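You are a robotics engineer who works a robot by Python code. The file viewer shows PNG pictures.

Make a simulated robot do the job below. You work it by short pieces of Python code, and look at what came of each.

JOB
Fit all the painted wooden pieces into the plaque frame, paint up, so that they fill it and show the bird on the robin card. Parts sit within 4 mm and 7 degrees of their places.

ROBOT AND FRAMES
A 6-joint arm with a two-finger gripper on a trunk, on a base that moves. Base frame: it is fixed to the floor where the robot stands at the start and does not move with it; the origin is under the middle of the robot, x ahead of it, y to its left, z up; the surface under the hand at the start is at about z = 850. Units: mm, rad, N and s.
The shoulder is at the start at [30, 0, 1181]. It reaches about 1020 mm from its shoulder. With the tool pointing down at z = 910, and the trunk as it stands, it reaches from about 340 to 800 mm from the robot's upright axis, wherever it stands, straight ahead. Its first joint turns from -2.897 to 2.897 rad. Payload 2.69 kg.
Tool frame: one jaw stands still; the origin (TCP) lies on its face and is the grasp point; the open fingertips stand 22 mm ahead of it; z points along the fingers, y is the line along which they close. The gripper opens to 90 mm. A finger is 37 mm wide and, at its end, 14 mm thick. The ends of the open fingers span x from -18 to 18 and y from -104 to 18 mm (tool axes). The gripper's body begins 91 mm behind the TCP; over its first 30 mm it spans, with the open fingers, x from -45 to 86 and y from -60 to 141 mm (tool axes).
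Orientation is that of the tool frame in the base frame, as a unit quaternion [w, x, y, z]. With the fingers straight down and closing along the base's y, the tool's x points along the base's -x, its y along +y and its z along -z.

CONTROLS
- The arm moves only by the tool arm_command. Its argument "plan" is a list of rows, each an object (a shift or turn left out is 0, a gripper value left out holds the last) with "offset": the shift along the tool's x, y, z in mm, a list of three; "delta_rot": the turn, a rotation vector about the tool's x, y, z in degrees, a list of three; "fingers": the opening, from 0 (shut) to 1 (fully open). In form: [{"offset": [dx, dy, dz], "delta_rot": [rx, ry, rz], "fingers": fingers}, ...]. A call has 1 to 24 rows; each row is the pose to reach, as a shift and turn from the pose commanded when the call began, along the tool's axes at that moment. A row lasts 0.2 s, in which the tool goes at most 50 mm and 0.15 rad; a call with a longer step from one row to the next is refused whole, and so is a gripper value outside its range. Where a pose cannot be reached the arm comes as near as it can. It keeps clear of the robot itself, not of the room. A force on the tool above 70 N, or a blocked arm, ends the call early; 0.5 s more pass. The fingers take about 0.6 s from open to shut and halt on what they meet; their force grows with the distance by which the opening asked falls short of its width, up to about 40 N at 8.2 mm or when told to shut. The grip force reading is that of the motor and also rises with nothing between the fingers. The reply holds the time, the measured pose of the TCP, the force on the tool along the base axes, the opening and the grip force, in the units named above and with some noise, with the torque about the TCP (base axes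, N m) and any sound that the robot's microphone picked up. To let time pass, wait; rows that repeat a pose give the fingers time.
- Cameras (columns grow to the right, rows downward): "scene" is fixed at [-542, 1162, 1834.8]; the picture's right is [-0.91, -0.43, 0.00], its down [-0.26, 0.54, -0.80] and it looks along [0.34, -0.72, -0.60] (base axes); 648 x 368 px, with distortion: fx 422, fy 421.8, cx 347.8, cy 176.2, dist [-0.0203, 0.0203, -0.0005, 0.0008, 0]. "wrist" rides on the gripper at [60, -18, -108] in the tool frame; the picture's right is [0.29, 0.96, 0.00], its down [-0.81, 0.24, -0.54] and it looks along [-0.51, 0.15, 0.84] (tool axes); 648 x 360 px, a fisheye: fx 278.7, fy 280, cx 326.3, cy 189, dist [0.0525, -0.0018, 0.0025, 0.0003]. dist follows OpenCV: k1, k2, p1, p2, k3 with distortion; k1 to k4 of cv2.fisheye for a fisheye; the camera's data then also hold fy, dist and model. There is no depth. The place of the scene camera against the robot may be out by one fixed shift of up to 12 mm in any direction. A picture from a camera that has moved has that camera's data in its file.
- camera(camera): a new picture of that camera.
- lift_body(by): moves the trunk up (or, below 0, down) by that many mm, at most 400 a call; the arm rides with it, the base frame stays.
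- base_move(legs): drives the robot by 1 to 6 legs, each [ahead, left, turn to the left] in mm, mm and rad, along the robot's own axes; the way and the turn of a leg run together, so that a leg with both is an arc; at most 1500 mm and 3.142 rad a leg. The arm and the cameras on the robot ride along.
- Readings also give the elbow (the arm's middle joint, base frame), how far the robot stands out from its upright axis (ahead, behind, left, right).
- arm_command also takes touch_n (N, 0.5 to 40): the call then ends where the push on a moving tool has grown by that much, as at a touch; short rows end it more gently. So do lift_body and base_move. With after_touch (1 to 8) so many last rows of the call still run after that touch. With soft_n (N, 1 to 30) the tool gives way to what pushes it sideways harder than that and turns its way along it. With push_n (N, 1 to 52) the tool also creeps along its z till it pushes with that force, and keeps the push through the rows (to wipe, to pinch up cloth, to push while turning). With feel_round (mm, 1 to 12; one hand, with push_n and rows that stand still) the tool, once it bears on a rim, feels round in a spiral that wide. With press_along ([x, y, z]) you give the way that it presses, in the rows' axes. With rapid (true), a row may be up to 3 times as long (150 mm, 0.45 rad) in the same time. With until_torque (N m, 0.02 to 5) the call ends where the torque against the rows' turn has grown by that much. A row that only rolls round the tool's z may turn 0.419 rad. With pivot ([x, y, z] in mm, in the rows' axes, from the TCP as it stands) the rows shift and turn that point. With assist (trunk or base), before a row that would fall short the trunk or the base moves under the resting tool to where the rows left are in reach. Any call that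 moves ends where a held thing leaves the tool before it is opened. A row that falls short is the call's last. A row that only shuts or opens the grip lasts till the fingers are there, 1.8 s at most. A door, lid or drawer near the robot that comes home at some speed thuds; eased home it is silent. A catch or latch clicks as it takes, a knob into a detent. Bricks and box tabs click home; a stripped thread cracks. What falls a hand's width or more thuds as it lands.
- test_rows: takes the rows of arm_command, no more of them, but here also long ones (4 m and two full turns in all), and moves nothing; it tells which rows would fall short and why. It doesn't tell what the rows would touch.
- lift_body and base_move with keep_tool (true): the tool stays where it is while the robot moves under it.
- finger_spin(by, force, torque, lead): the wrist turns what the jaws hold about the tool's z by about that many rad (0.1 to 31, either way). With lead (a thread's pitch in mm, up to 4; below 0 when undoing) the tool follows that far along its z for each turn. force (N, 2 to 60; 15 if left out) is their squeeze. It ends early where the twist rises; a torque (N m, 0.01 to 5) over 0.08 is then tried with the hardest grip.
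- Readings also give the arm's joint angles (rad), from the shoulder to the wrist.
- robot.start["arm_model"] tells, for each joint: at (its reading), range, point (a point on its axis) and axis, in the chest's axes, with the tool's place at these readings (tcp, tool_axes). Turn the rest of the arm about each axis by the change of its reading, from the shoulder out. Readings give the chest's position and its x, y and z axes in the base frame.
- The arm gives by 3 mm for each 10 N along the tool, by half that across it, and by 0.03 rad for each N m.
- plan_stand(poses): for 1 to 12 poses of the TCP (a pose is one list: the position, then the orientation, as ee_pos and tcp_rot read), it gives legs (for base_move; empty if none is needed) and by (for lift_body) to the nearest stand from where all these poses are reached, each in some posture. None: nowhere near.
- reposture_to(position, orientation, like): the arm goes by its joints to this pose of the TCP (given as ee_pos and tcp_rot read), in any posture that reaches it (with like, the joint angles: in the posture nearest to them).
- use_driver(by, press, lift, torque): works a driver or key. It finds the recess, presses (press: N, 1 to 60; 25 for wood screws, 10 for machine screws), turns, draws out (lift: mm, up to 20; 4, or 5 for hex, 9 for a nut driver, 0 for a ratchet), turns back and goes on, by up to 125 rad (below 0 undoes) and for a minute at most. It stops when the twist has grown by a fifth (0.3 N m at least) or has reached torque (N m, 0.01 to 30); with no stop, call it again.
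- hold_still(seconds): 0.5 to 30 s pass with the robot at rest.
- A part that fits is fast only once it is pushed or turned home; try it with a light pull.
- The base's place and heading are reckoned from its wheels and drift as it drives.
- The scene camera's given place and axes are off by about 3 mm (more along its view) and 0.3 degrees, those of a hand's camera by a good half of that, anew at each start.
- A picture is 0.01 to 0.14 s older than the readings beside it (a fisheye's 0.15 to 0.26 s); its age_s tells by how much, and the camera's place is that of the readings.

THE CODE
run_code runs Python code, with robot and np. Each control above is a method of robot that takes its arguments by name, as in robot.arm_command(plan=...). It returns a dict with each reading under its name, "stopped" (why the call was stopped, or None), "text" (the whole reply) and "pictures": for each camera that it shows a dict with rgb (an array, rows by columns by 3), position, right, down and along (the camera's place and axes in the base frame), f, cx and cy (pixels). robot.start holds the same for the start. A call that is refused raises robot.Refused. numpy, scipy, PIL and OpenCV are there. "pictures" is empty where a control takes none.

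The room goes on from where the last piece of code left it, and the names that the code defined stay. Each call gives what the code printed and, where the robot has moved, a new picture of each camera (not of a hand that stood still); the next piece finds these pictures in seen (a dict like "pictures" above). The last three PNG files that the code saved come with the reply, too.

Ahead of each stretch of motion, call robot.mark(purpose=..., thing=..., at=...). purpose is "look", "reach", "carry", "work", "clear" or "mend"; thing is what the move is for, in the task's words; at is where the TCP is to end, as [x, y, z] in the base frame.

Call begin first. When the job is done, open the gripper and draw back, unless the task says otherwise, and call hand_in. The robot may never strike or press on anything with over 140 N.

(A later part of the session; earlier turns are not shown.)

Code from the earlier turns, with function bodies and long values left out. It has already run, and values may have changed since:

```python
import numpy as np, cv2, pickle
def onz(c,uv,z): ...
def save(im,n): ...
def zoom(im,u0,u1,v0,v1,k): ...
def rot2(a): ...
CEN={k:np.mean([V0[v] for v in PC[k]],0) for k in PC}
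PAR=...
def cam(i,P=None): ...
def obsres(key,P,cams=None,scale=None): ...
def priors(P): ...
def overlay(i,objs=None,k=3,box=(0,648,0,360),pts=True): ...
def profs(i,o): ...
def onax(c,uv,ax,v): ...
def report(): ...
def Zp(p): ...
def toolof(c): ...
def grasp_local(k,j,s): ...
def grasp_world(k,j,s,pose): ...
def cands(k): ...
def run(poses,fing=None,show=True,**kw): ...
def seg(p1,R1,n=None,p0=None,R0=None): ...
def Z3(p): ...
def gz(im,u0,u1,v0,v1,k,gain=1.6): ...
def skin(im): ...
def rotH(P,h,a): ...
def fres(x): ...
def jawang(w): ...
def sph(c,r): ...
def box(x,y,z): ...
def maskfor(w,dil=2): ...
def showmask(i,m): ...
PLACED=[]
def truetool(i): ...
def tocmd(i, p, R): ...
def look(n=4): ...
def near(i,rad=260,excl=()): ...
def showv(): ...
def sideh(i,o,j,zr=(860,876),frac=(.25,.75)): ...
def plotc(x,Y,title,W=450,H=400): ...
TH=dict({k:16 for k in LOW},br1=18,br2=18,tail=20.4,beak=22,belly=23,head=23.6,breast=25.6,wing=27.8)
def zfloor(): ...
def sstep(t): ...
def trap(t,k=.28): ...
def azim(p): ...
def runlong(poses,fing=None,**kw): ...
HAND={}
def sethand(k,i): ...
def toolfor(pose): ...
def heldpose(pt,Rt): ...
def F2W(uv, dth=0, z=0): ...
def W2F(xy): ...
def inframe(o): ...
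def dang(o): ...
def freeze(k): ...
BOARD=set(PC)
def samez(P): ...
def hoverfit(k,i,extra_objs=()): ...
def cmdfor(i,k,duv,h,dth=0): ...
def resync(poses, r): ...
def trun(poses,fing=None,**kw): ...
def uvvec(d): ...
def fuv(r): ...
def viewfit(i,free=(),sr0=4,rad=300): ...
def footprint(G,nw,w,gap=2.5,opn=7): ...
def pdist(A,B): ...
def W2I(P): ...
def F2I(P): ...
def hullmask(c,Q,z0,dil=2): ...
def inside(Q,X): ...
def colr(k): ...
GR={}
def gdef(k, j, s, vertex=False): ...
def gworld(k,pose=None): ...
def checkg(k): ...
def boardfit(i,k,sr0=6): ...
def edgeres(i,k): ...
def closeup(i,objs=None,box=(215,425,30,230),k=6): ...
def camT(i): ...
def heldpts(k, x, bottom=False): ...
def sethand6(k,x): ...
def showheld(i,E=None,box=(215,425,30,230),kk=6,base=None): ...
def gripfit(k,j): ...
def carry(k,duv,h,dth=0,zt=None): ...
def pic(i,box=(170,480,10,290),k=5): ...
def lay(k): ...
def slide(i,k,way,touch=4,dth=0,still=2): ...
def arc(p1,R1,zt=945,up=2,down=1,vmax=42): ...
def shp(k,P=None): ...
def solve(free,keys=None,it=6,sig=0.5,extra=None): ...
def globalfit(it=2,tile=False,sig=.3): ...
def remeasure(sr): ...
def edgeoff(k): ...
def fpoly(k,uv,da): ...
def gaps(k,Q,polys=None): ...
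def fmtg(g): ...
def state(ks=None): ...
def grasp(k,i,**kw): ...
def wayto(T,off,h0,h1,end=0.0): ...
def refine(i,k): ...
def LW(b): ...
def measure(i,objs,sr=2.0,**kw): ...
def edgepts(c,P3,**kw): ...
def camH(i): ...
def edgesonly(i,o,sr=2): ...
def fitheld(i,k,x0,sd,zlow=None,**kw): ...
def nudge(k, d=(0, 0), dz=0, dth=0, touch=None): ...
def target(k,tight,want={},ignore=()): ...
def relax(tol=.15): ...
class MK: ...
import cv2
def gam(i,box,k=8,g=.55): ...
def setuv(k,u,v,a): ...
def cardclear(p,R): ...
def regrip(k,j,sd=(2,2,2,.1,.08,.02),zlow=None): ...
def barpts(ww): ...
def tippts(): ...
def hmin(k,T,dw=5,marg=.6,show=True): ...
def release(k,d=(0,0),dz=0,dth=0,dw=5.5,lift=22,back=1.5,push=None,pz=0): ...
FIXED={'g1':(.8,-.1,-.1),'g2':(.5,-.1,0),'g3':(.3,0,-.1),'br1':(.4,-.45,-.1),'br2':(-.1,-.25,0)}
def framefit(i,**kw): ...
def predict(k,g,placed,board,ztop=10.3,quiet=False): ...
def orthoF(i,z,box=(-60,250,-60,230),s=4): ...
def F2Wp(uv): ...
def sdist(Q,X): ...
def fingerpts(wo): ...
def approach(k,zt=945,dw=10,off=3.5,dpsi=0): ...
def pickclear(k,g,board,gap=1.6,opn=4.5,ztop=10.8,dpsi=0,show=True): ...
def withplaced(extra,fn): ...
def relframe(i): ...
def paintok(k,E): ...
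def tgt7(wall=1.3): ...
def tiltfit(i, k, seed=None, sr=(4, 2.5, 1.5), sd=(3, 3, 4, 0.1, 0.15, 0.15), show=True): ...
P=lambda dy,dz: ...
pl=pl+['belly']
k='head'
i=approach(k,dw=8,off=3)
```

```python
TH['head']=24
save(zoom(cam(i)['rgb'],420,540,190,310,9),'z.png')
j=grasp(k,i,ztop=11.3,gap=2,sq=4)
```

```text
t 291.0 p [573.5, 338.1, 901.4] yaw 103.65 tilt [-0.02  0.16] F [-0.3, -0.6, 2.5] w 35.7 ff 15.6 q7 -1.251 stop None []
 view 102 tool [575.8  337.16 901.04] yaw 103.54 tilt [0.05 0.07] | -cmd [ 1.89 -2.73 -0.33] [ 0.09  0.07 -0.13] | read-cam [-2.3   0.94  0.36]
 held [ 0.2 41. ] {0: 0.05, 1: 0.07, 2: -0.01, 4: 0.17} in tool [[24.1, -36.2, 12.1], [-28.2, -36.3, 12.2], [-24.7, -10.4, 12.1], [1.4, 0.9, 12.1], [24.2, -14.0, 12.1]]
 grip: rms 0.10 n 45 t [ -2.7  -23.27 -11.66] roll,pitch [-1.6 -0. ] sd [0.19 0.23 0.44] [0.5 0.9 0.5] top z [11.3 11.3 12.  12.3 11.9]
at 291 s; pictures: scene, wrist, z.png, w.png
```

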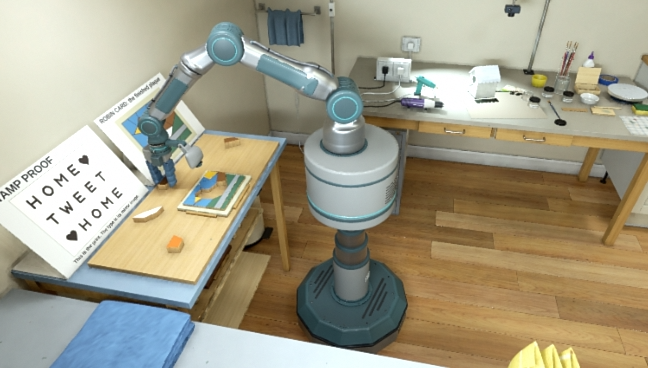

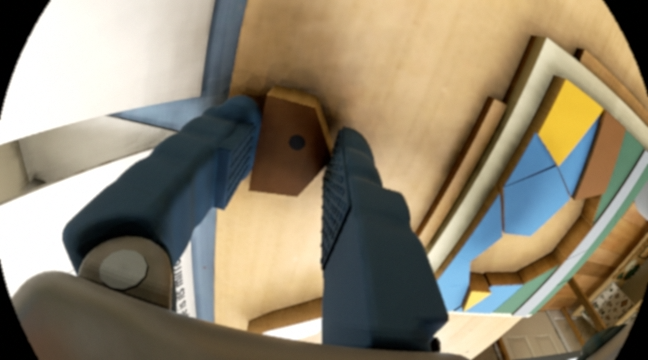

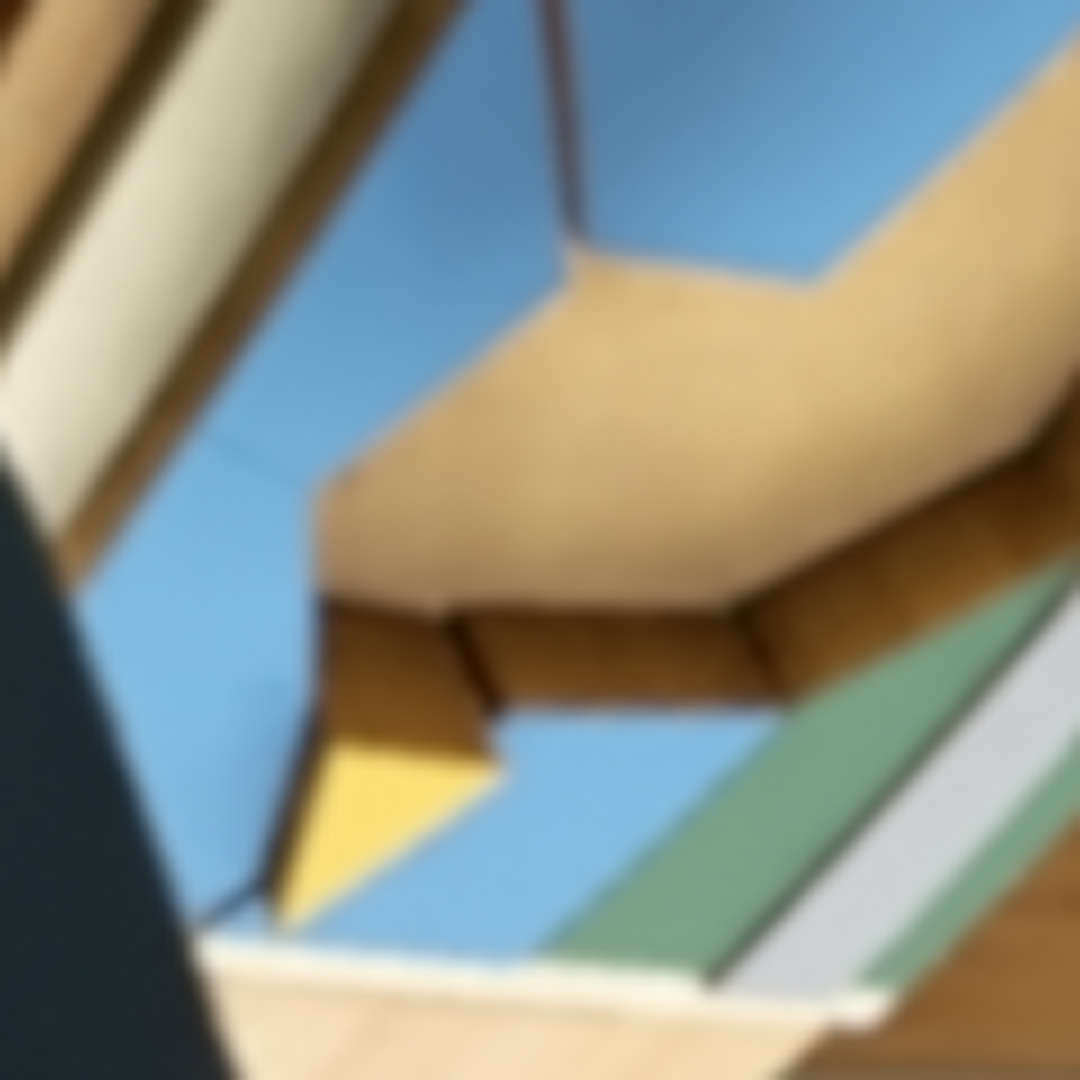

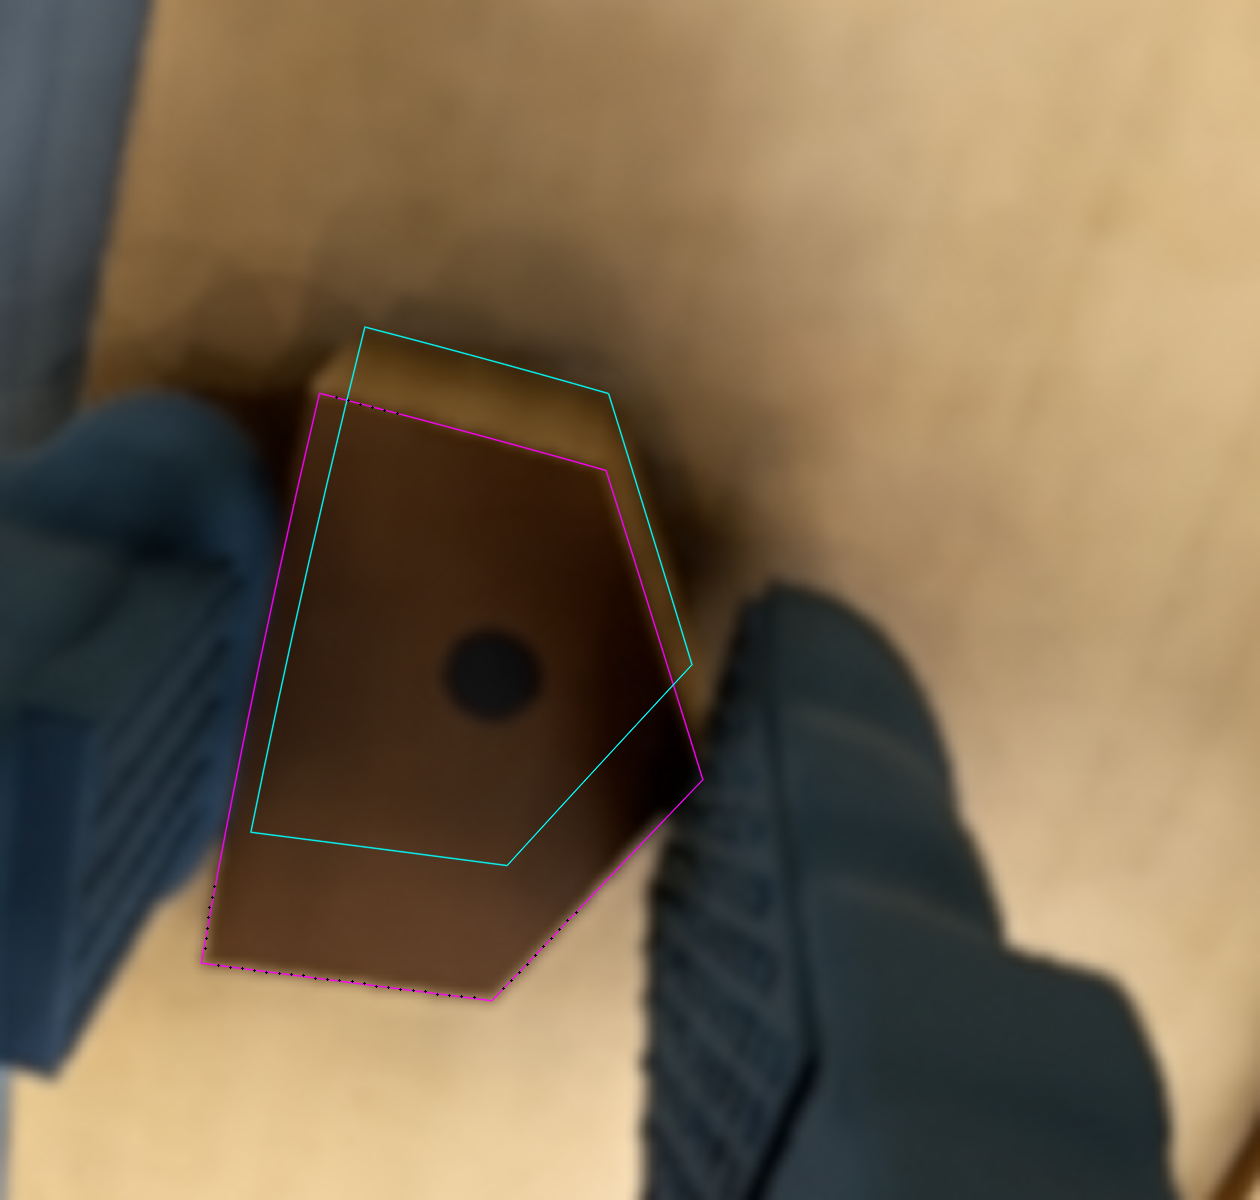

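```python
from scipy.optimize import minimize
def dens(Q,n=25): return np.concatenate([np.linspace(a,b,n,endpoint=False) for a,b in zip(Q,np.roll(Q,-1,0))])
def clr(k,x,others=None):
    Q=fpoly(k,np.array(x[:2]),x[2]); out={}
    for o in (others or PLACED):
        P=inframe(o)
        if np.linalg.norm(P.mean(0)-Q.mean(0))>110: continue
        d=min(sdist(P,dens(Q)).min(),sdist(Q,dens(P)).min())
        if d<7: out[o]=round(float(d),2)
    return out
def bestentry(k,x0,others=None):
    f=lambda x:np.log(sum(np.exp(-3*d) for d in clr2(k,x,others)))
    r=minimize(f,x0,method='Nelder-Mead',options=dict(initial_simplex=np.array(x0)+np.vstack([np.zeros(3),np.eye(3)*.7]),xatol=.05,fatol=.01)); return r.x
def clr2(k,x,others):
    Q=fpoly(k,np.array(x[:2]),x[2]); 
    return [min(sdist(inframe(o),dens(Q,8)).min(),sdist(Q,dens(inframe(o),8)).min()) for o in others]
NB=['s1','beak','s2','s3','s4','s5']
xe=bestentry(k,[-.3,1,0],NB); print(xe.round(2),clr(k,xe))
for x_ in ([-.3,1,0],[-.3,.7,-1],[0,0,0],[.5,-3,0],[-.8,2,0]): print(x_,clr(k,x_))
```

```text
[-0.18  0.48 -1.69] {'s1': 1.22, 's2': 1.46, 's3': 2.37, 's4': 1.48, 's5': 1.44, 'beak': 2.05}
[-0.3, 1, 0] {'s1': 1.19, 's2': 1.33, 's3': 2.06, 's4': 1.29, 's5': 1.52, 'beak': 2.3}
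[-0.3, 0.7, -1] {'s1': 1.19, 's2': 1.36, 's3': 2.27, 's4': 1.42, 's5': 1.63, 'beak': 2.08}
[0, 0, 0] {'s1': 0.52, 's2': 2.33, 's3': 3.06, 's4': 2.09, 's5': 1.36, 'beak': 2.6}
[0.5, -3, 0] {'s1': 0.54, 's2': 5.11, 's3': 5.85, 's4': 4.65, 's5': 1.26, 'beak': 3.09}
[-0.8, 2, 0] {'s1': 1.94, 's2': 0.22, 's3': 0.95, 's4': 0.57, 's5': 1.88, 'beak': 1.81}
at 291 s; pictures: none, as the robot has not moved
```

```python
i=carry(k,np.array([0.2,.6]),24.5,-.5,zt=942); pic(i); print(clr(k,[*HAND['uv'],HAND['da']]))
```

```text
t 295.9 p [446.7, 347.5, 931.7] yaw -75.62 tilt [-0.07 -0.09] F [1.1, -0.1, -0.1] w 35.7 ff 15.4 q7 2.012 stop None []
 view 103 tool [446.79 349.91 931.27] yaw -75.64 tilt [-0.08  0.21] | -cmd [-0.08  1.18 -0.62] [0.21 0.08 0.25] | read-cam [-0.09 -2.41  0.43]
 frame fit [  0.5 738. ] dv [ 0.7 -1.3  0.2] [-0.16  0.1  -0.16]
  g1 [ 0.9 -0. ] -0.1°(36); g2 [ 0.6 -0. ] 0.0°(41); br1 [ 0.5 -0.4] -0.1°(129); g4 [ 0.5 -0.3] -0.2°(60); g5 [ 1.1 -0.1] 0.0°(7); s1 [0.1 0.1] -0.2°(100); s2 [0.2 2.5] -0.1°(60); s3 [-1.6  2.5] -0.0°(36); s6 [0.6 2.7] -0.2°(3); sun [0.8 2.9] -0.2°(68); tail [0.8 3.3] 0.0°(55); beak [-2.2  1.5] 0.1°(60)
  held head rms 0.21 n 47 slip [-0.05 -0.15  0.11] roll,pitch [-1.4  0. ] | underside uv [0.74 0.64] ang -0.28 above floor 24.5
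  gaps 1-s5:0.6/0.7 2-s4:1.4/1.2 3-s3:2.8/2.8 4-beak:3.8/3.3
{'s1': 1.5, 's2': 2.13, 's3': 2.81, 's4': 1.16, 's5': 0.61, 'beak': 3.28}
at 296 s; pictures: scene, wrist, w.png
```

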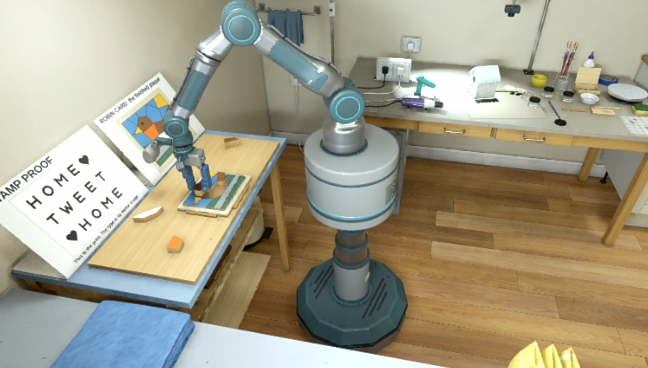

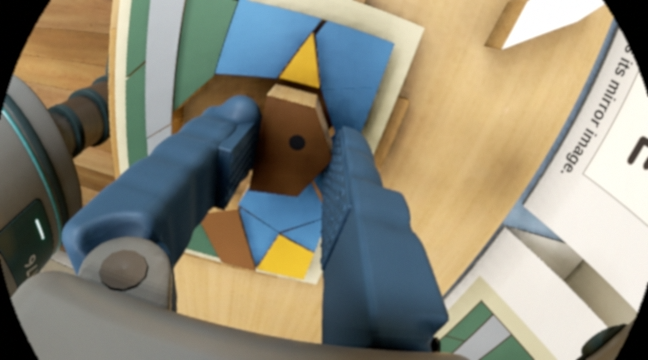

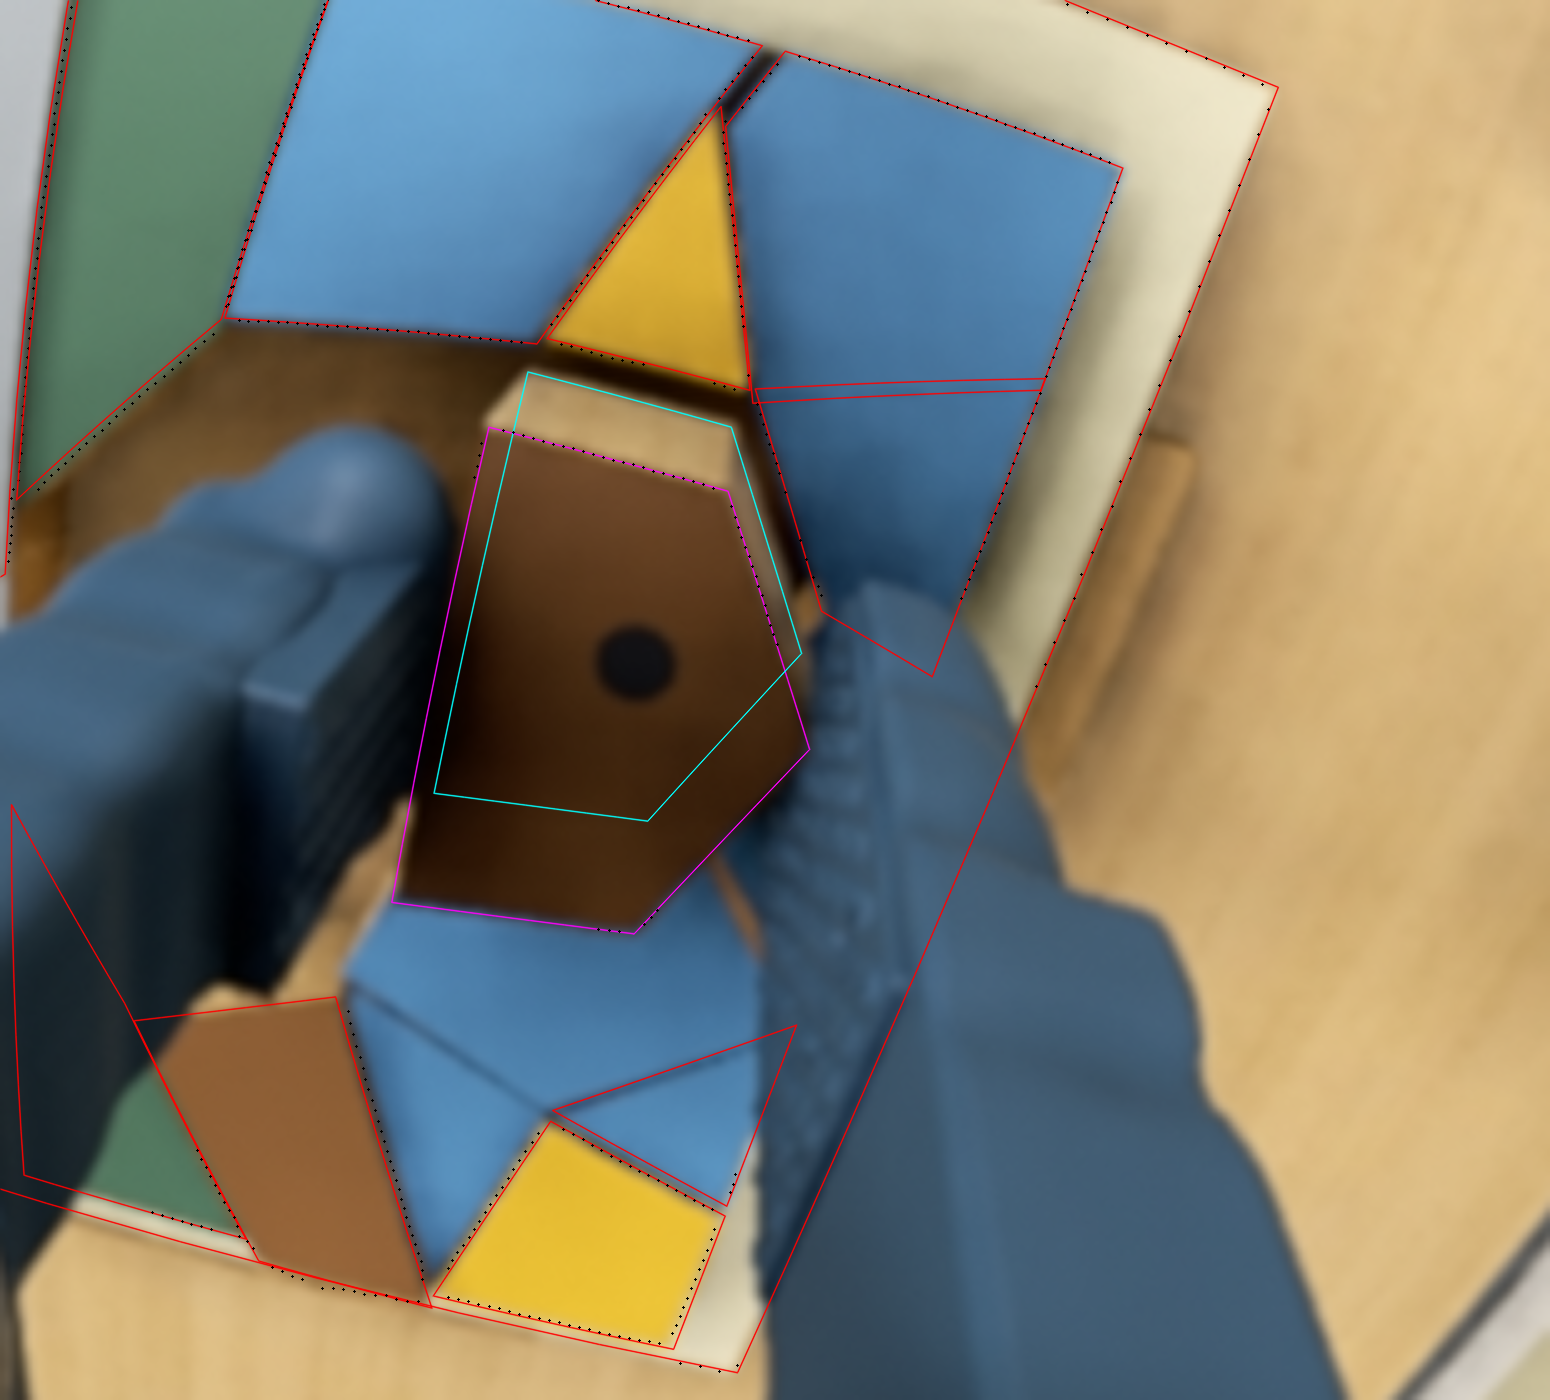

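```python
T=target(k,[2,3]); hm=hmin(k,T,marg=.9); print(hm)
a=-.4
i=slide(i,k,[((0,.6),21.5,a),((-.1,.6),18,a),((-.1,.6),14.5,a),((-.2,.8),11,a),((-.6,1.4),hm+.6,-.2),((-.9,1.9),hm,0)],touch=3,still=1); pic(i); print(clr(k,[*HAND['uv'],HAND['da']]))
```

```text
target head [-1.1   2.75 -0.07] 1-s5:2.1/2.3 2-s4:0.1/-0.0 3-s3:-0.0/0.1 4-beak:1.9/1.5
 hmin moving -14.8 (floor) fixed 5.7 (s4)
6.611207220896654
t 297.5 p [446.3, 349.6, 913.2] yaw -75.62 tilt [0.16 0.02] F [0.9, -0.3, 0.3] w 35.7 ff 14.8 q7 2.021 stop None []
  F uvz [0.51 0.8  0.3 ] T [-0.01, 0.01, 0.01]
 view 104 tool [447.15 351.64 913.62] yaw -75.68 tilt [0.23 0.13] | -cmd [-0.49  0.88 -0.49] [ 0.18 -0.06 -0.08] | read-cam [-0.85 -2.04 -0.42]
 frame fit [  0.51 810.  ] dv [ 0.2 -1.6 -0.9] [ 0.    0.01 -0.32]
  g1 [ 0.9 -0. ] -0.1°(42); g2 [ 0.6 -0. ] 0.0°(42); br1 [ 0.5 -0.4] -0.1°(144); g4 [ 0.5 -0.3] -0.2°(67); g5 [ 1.1 -0.1] 0.0°(13); s1 [0.1 0.1] -0.2°(113); s2 [0.2 2.5] -0.1°(68); s3 [-1.6  2.5] -0.0°(19); s6 [0.6 2.7] -0.2°(5); sun [0.8 2.9] -0.2°(68); tail [0.8 3.3] 0.0°(66); s5 [0.5 2.7] -0.4°(17); beak [-2.2  1.5] 0.1°(57)
  held head rms 0.51 n 37 slip [ 0.1   0.31 -0.05] roll,pitch [-1.7  0.1] | underside uv [-0.91  1.23] ang -0.49 above floor 5.2
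  gaps 1-s5:2.2/2.3 2-s4:1.6/1.2 3-s3:1.5/1.4 4-beak:2.2/1.6
{'s1': 1.32, 's2': 0.69, 's3': 1.4, 's4': 1.24, 's5': 2.23, 'beak': 1.58}
at 298 s; pictures: scene, wrist, w.png
```

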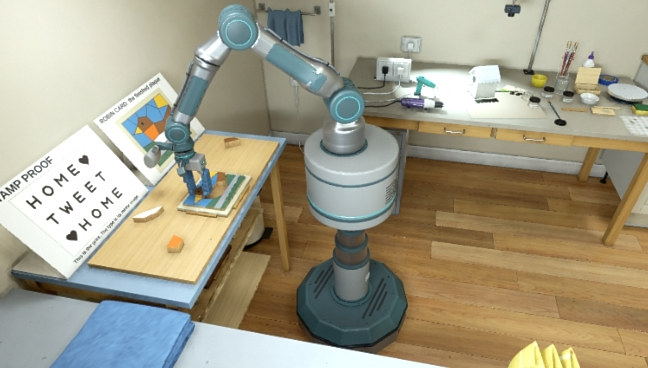

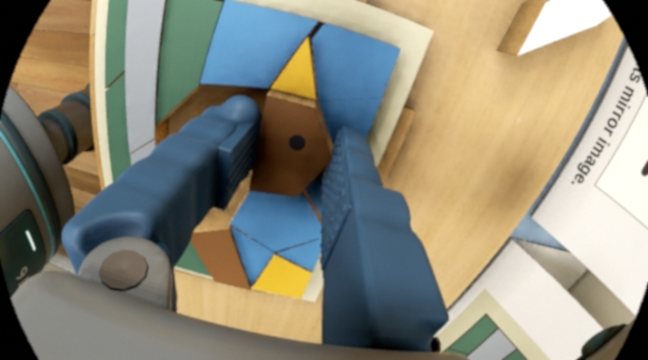

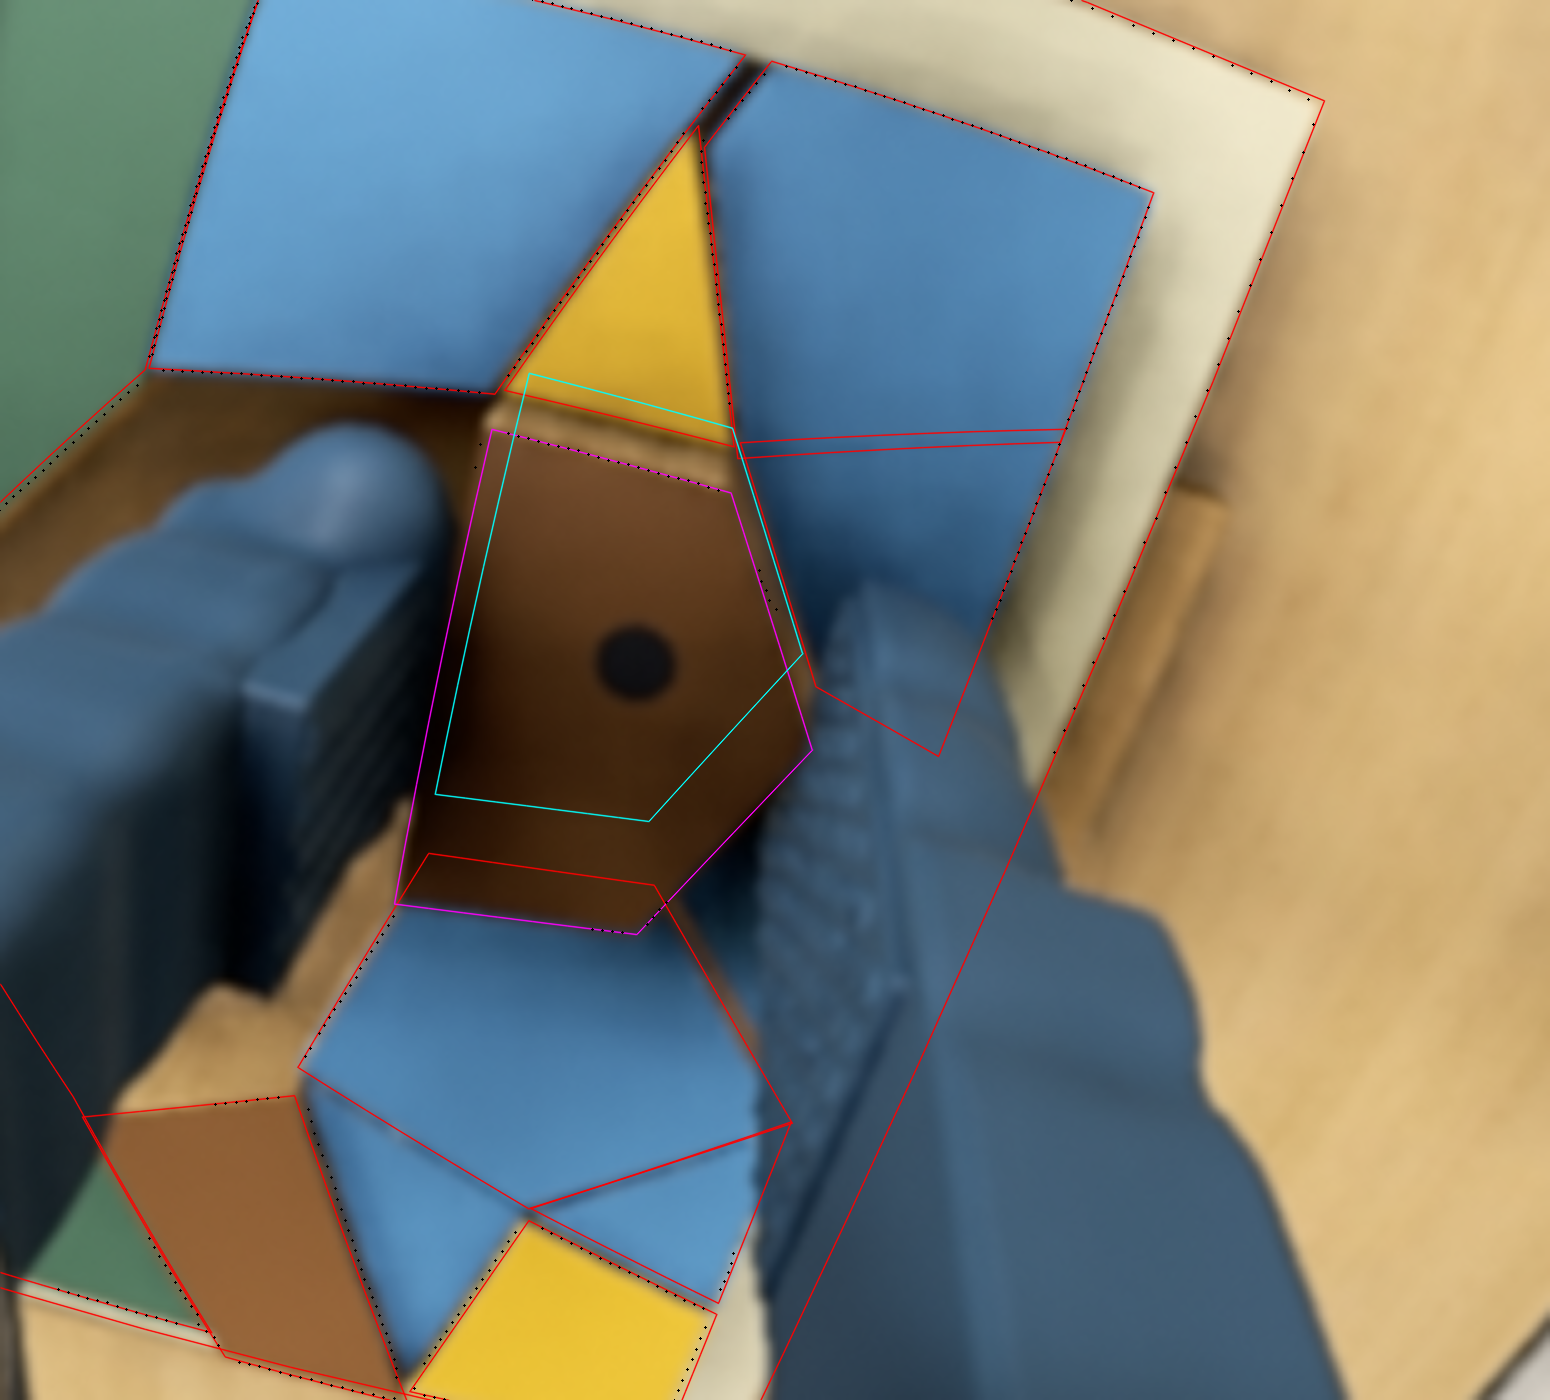

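```python
i=nudge(k,(0,2.2),.5,.3,touch=2.5); print(clr(k,[*HAND['uv'],HAND['da']]))
```

```text
t 298.7 p [447.6, 349.1, 914.0] yaw -75.46 tilt [0. 0.] F [-0.5, -1.2, 0.7] w 35.7 ff 15.4 q7 2.019 stop stopped in row 3: the force on the tool changed by as much as was asked; the commanded pose now lies on the row's line, as far along as the tool got []
    t: 298.7
  F uvz [ 1.04 -0.78  0.7 ] T [-0.03, 0.05, 0.05]
 view 105 tool [447.12 351.16 913.55] yaw -75.57 tilt [0.16 0.05] | -cmd [-2.63 -0.26 -1.06] [ 0.1   0.01 -0.26] | read-cam [ 0.48 -2.06  0.45]
 frame fit [  0.51 792.  ] dv [ 1.1 -1.  -0.6] [-0.01  0.02 -0.09]
  g1 [ 0.9 -0. ] -0.1°(41); g2 [ 0.6 -0. ] 0.0°(43); br1 [ 0.5 -0.4] -0.1°(142); br2 [-0.  -0.2] 0.0°(3); g4 [ 0.5 -0.3] -0.2°(66); g5 [ 1.1 -0.1] 0.0°(12); s1 [0.1 0.1] -0.2°(109); s2 [0.2 2.5] -0.1°(68); s3 [-1.6  2.4] -0.0°(19); s6 [0.6 2.7] -0.2°(7); sun [0.8 2.9] -0.2°(69); tail [0.8 3.3] 0.0°(64); s5 [0.5 2.7] -0.4°(5); beak [-2.2  1.5] 0.1°(54)
  held head rms 0.58 n 41 slip [-0.01  0.44 -0.04] roll,pitch [-2.   0.2] | underside uv [-0.73  2.56] ang -0.23 above floor 5.4
  gaps 1-s5:1.8/2.0 2-s4:0.2/-0.0 3-s3:0.4/0.4 4-beak:2.3/1.8
{'s1': 2.55, 's2': -0.23, 's3': 0.36, 's4': -0.01, 's5': 1.81, 'beak': 1.84}
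at 299 s; pictures: scene, wrist
```

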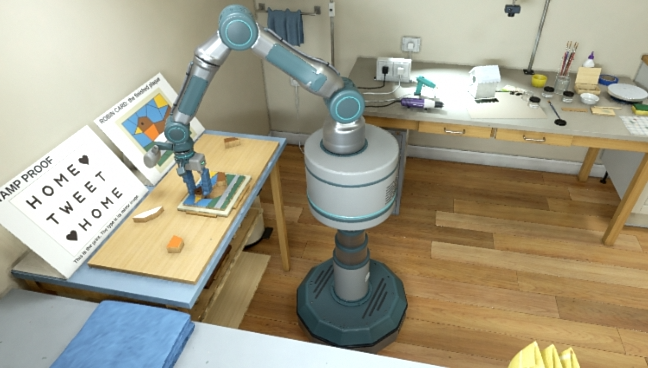

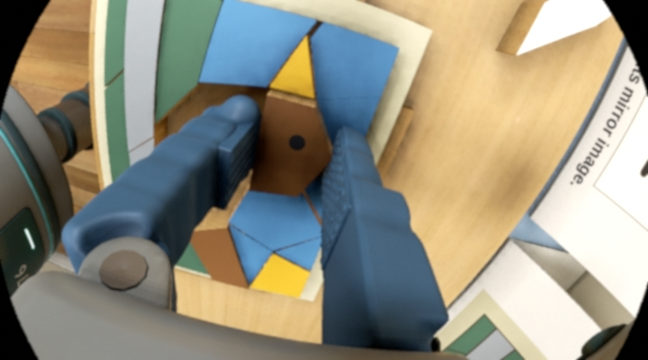

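```python
HAND['uv']=np.array([-.7,1.2])
i=release(k,(.2,.6),.2,dw=5,lift=24); pic(i); state(['head']); x=tiltfit(i,k,np.array([-.7,1.5,0]),show=False)
```

```text
t 299.2 p [448.8, 348.9, 914.6] yaw -75.62 tilt [0. 0.] F [-2.0, -0.3, -0.8] w 35.7 ff 16.1 q7 2.016 stop None []
  F uvz [-0.2  -2.01 -0.8 ]
t 301.1 p [451.4, 350.2, 939.9] yaw -75.62 tilt [0. 0.] F [0.7, 0.4, 0.4] w 40.0 ff 0.0 q7 2.016 stop None []
 view 106 tool [452.36 352.9  939.17] yaw -75.68 tilt [0.03 0.05] | -cmd [0.53 1.15 0.36] [ 0.1   0.15 -0.37] | read-cam [-0.96 -2.7   0.73]
 frame fit [  0.49 814.  ] dv [-1.8 -1.5 -1.8] [-0.1   0.02 -0.  ]
  g1 [ 0.9 -0. ] -0.1°(37); g2 [ 0.6 -0. ] 0.0°(38); br1 [ 0.5 -0.4] -0.1°(125); g4 [ 0.5 -0.3] -0.2°(58); g5 [ 1.1 -0.1] 0.0°(8); s1 [0.1 0.1] -0.2°(101); s2 [0.2 2.5] -0.1°(58); s3 [-1.6  2.5] 0.0°(20); s6 [0.6 2.7] -0.2°(11); sun [0.8 2.9] -0.2°(67); tail [0.8 3.3] 0.0°(57); s5 [0.5 2.7] -0.4°(19); beak [-2.2  1.5] 0.1°(50); head [-1.2  1.8] -0.5°(76)
 frame fit [  0.49 822.  ] dv [-1.7 -1.4 -1.9] [-0.11  0.04 -0.01]
  g1 [ 0.9 -0. ] -0.1°(37); g2 [ 0.6 -0. ] 0.0°(38); br1 [ 0.5 -0.4] -0.1°(125); g4 [ 0.5 -0.3] -0.2°(58); g5 [ 1.1 -0.1] 0.0°(8); s1 [0.1 0.1] -0.2°(101); s2 [0.2 2.5] -0.1°(58); s3 [-1.6  2.5] 0.0°(20); s6 [0.6 2.7] -0.2°(11); sun [0.8 2.9] -0.2°(67); tail [0.8 3.3] 0.0°(57); s5 [0.5 2.7] -0.4°(20); beak [-2.2  1.5] 0.1°(50); head [-1.4  1.8] -0.8°(84)
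   head [-1.4  1.8] -0.8° 1-s5:2.7/2.6 2-s4:1.3/0.8 3-s3:0.8/0.6 4-beak:1.8/1.1
head uv [-3.8  2.3] ang -0.9 corner heights over nominal [3.8 4.8 3.3 2.2 2.6] rms 0.29 [37 19 20 21 18] sd z 0.4
at 301 s; pictures: scene, wrist, w.png
```

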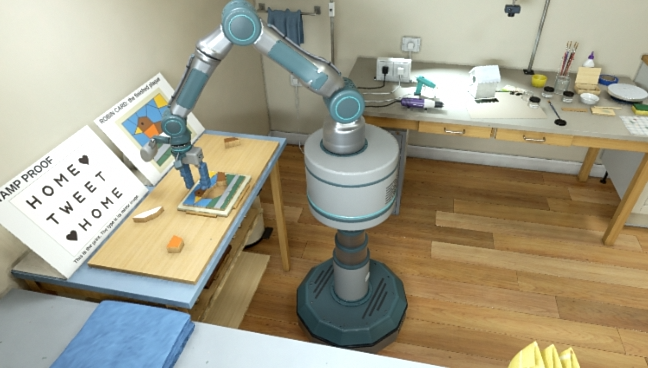

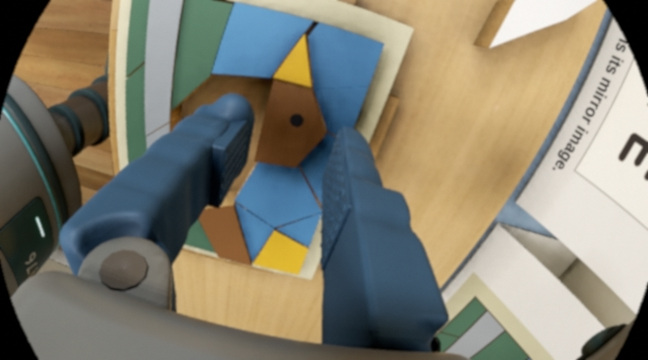

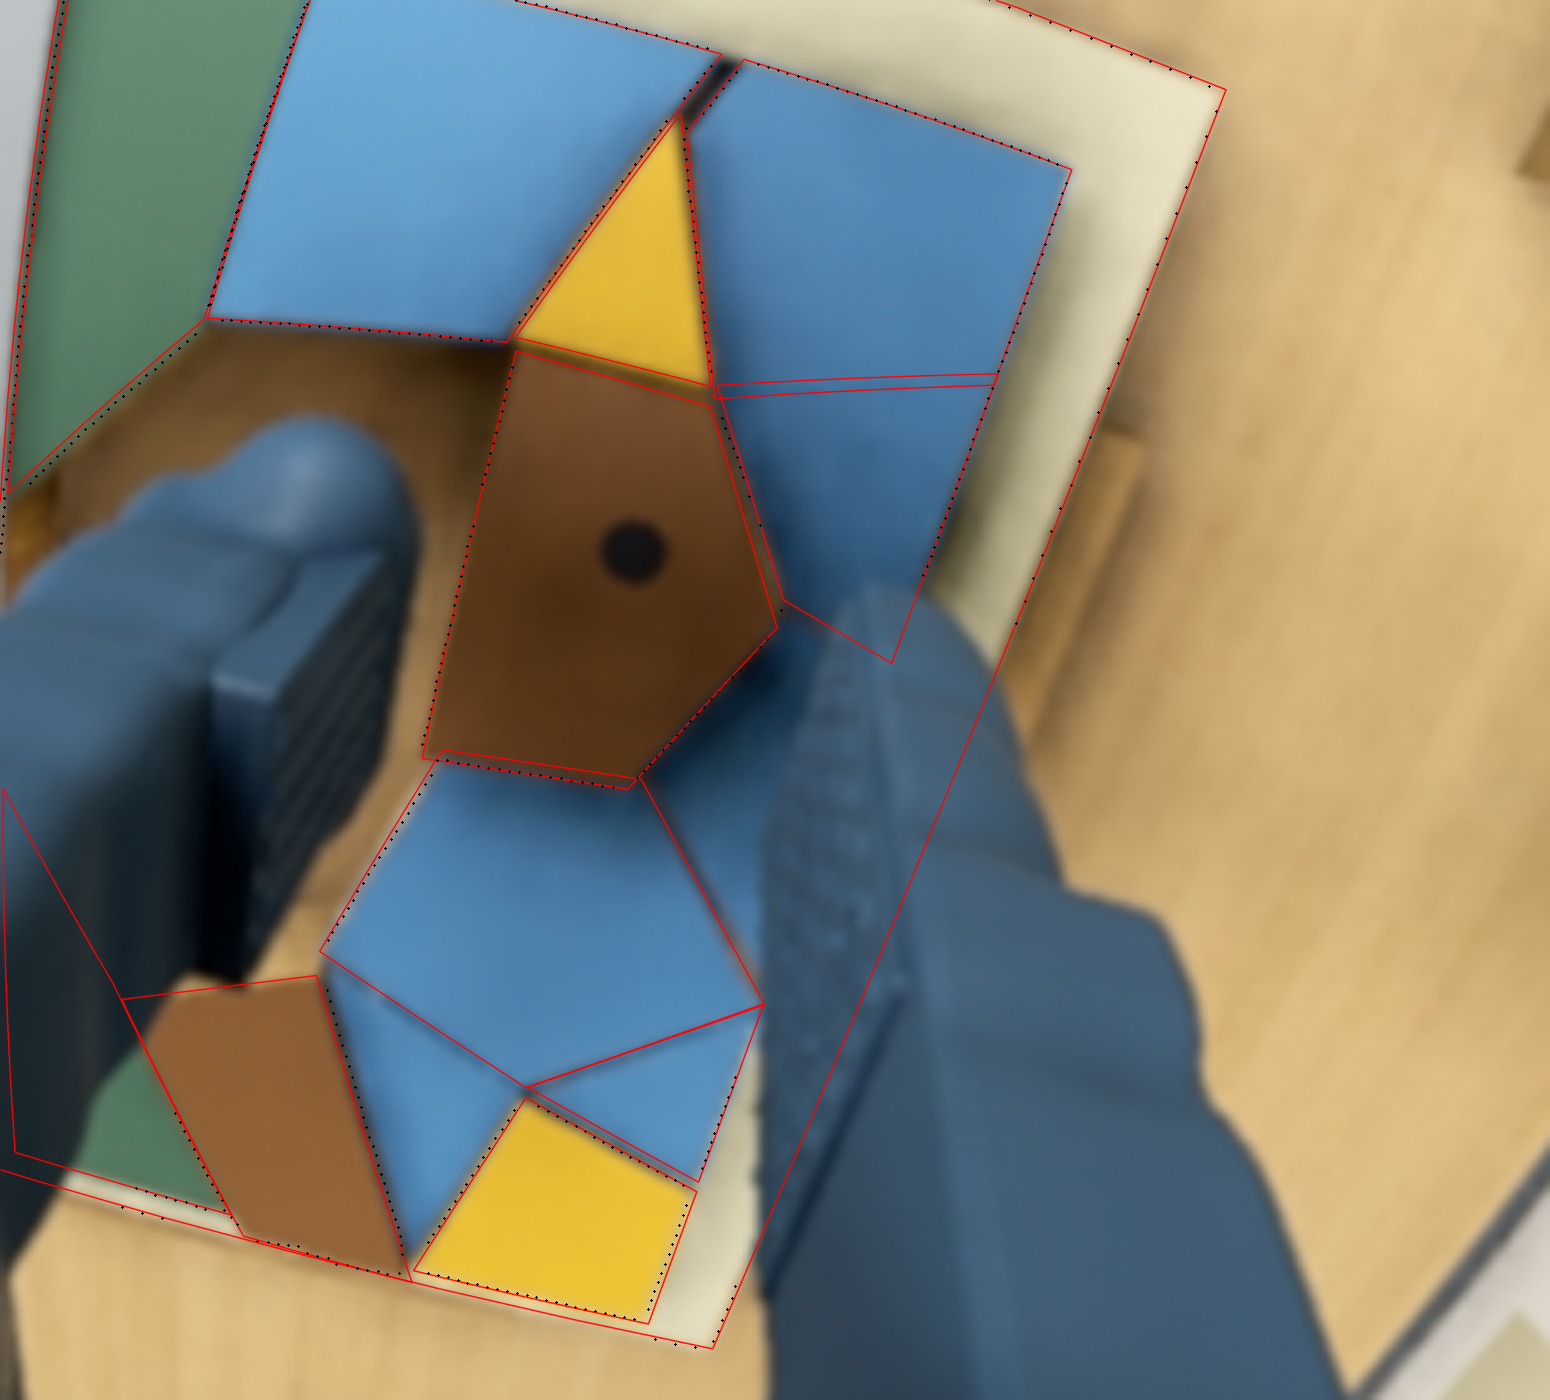

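```python
def eye(i,guess):
    g=cam(i)['rgb'].astype(float); x0,y0=map(int,guess); W=g[y0-14:y0+15,x0-14:x0+15]; ch=W[...,0]/ (W.sum(2)+30); 
    lo,hi=np.percentile(W[...,0],5),np.percentile(W[...,0],70); m=np.clip((hi-W[...,0])/(hi-lo),0,1); m=(m>.5)*1.
    n,lab=cv2.connectedComponents(m.astype(np.uint8)); m=(lab==lab[14,14])*1.
    yy,xx=np.mgrid[-14:15,-14:15]; return np.array([x0+(m*xx).sum()/m.sum(),y0+(m*yy).sum()/m.sum()]),m.sum()
for ii,g in ((101,(292,133)),(103,(297,142)),(106,(296,120))):
    e,a=eye(ii,g); print(ii,e,a)
e,_=eye(101,(292,133)); nm=[n for n in PAR if n.startswith('p_head')]; print(nm)
pb=PAR[[n for n in nm if n!='p_head'][0]]; X=onz(cam(101),e[None],pb[3])[0]; EYE=(X[:2]-pb[:2])@rot2(pb[2]); print(EYE)
e,_=eye(106,(296,120))
for dz in (0,2,4):
    X=onz(cam(106),e[None],zfloor()+24+dz)[0]; print(dz,W2F(X[:2])-CEN['head']-EYE)
im=gam(106,(230,350,60,190)); print(type(im))
```

```text
101 [292.32 132.19] 140.0
103 [296.58 142.5 ] 186.0
106 [296.29 120.1 ] 130.0
['p_head', 'p_head@11']
[-3.33  6.01]
0 [-0.82  1.77]
2 [-1.53  1.79]
4 [-2.24  1.81]
<class 'numpy.ndarray'>
at 301 s; pictures: none, as the robot has not moved
```

```python
setuv('head',-.9,1.9,-.6); FIXED['head']=(-.9,1.9,-.6)
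k='belly'; GR[k]=(0,15,True); predict(k,GR[k],PLACED,BOARD,ztop=11); pickclear(k,GR[k],BOARD,2,6,11)
i=approach(k,dw=8,off=3); refine(i,k); save(overlay(i),'w.png')
```

```text
belly  (0, 15, True)  w 27 | pick r 731 q7  158 fixed fo 86 moving fo 71 card 19 | place q7  115 turn  -43 h moving 6.1 br2 fixed -7.3 floor
belly (0, 15, True) 0 w 26.7 q7 158 moving [('rim', 73.4)] fixed [('rim', 83.6), ('farcleat', 103.1)]
t 303.1 p [534.1, 496.3, 922.3] yaw -115.07 tilt [-0.22  0.13] F [-0.8, 0.1, 0.2] w 34.8 ff 0.2 q7 2.782 stop None []
 view 107 tool [535.4  496.76 923.37] yaw -115.10 tilt [-0.03  0.13] | -cmd [-0.16 -1.93  0.59] [ 0.13  0.03 -0.24] | read-cam [-1.3  -0.46 -1.07]
 fit [   0.32 2130.  ] belly pts 136 edge res mm {0: -0.27, 1: -0.09, 2: -0.18, 3: -0.05, 4: -0.04} moved [-0.03  0.03  0.15] dv [-0.5  1.6 -0.3]
 in tool [[15.4, -29.6, 36.0], [-26.5, -29.5, 35.9], [-56.3, -10.0, 35.9], [8.0, -2.8, 36.0], [44.1, -5.0, 36.1]]
 global [   0.23 9306.  ] fd [189.97 152.07 220.64 183.03] belly {0: -0.13, 1: 0.0, 2: -0.12, 3: -0.0, 4: 0.0} top 21.9 edge off [[0.4, 0.5], [0.4, -0.2], [0.3, -0.2], [-0.1, 0.9], [-0.3, -0.5]]
at 303 s; pictures: scene, wrist, w.png
```

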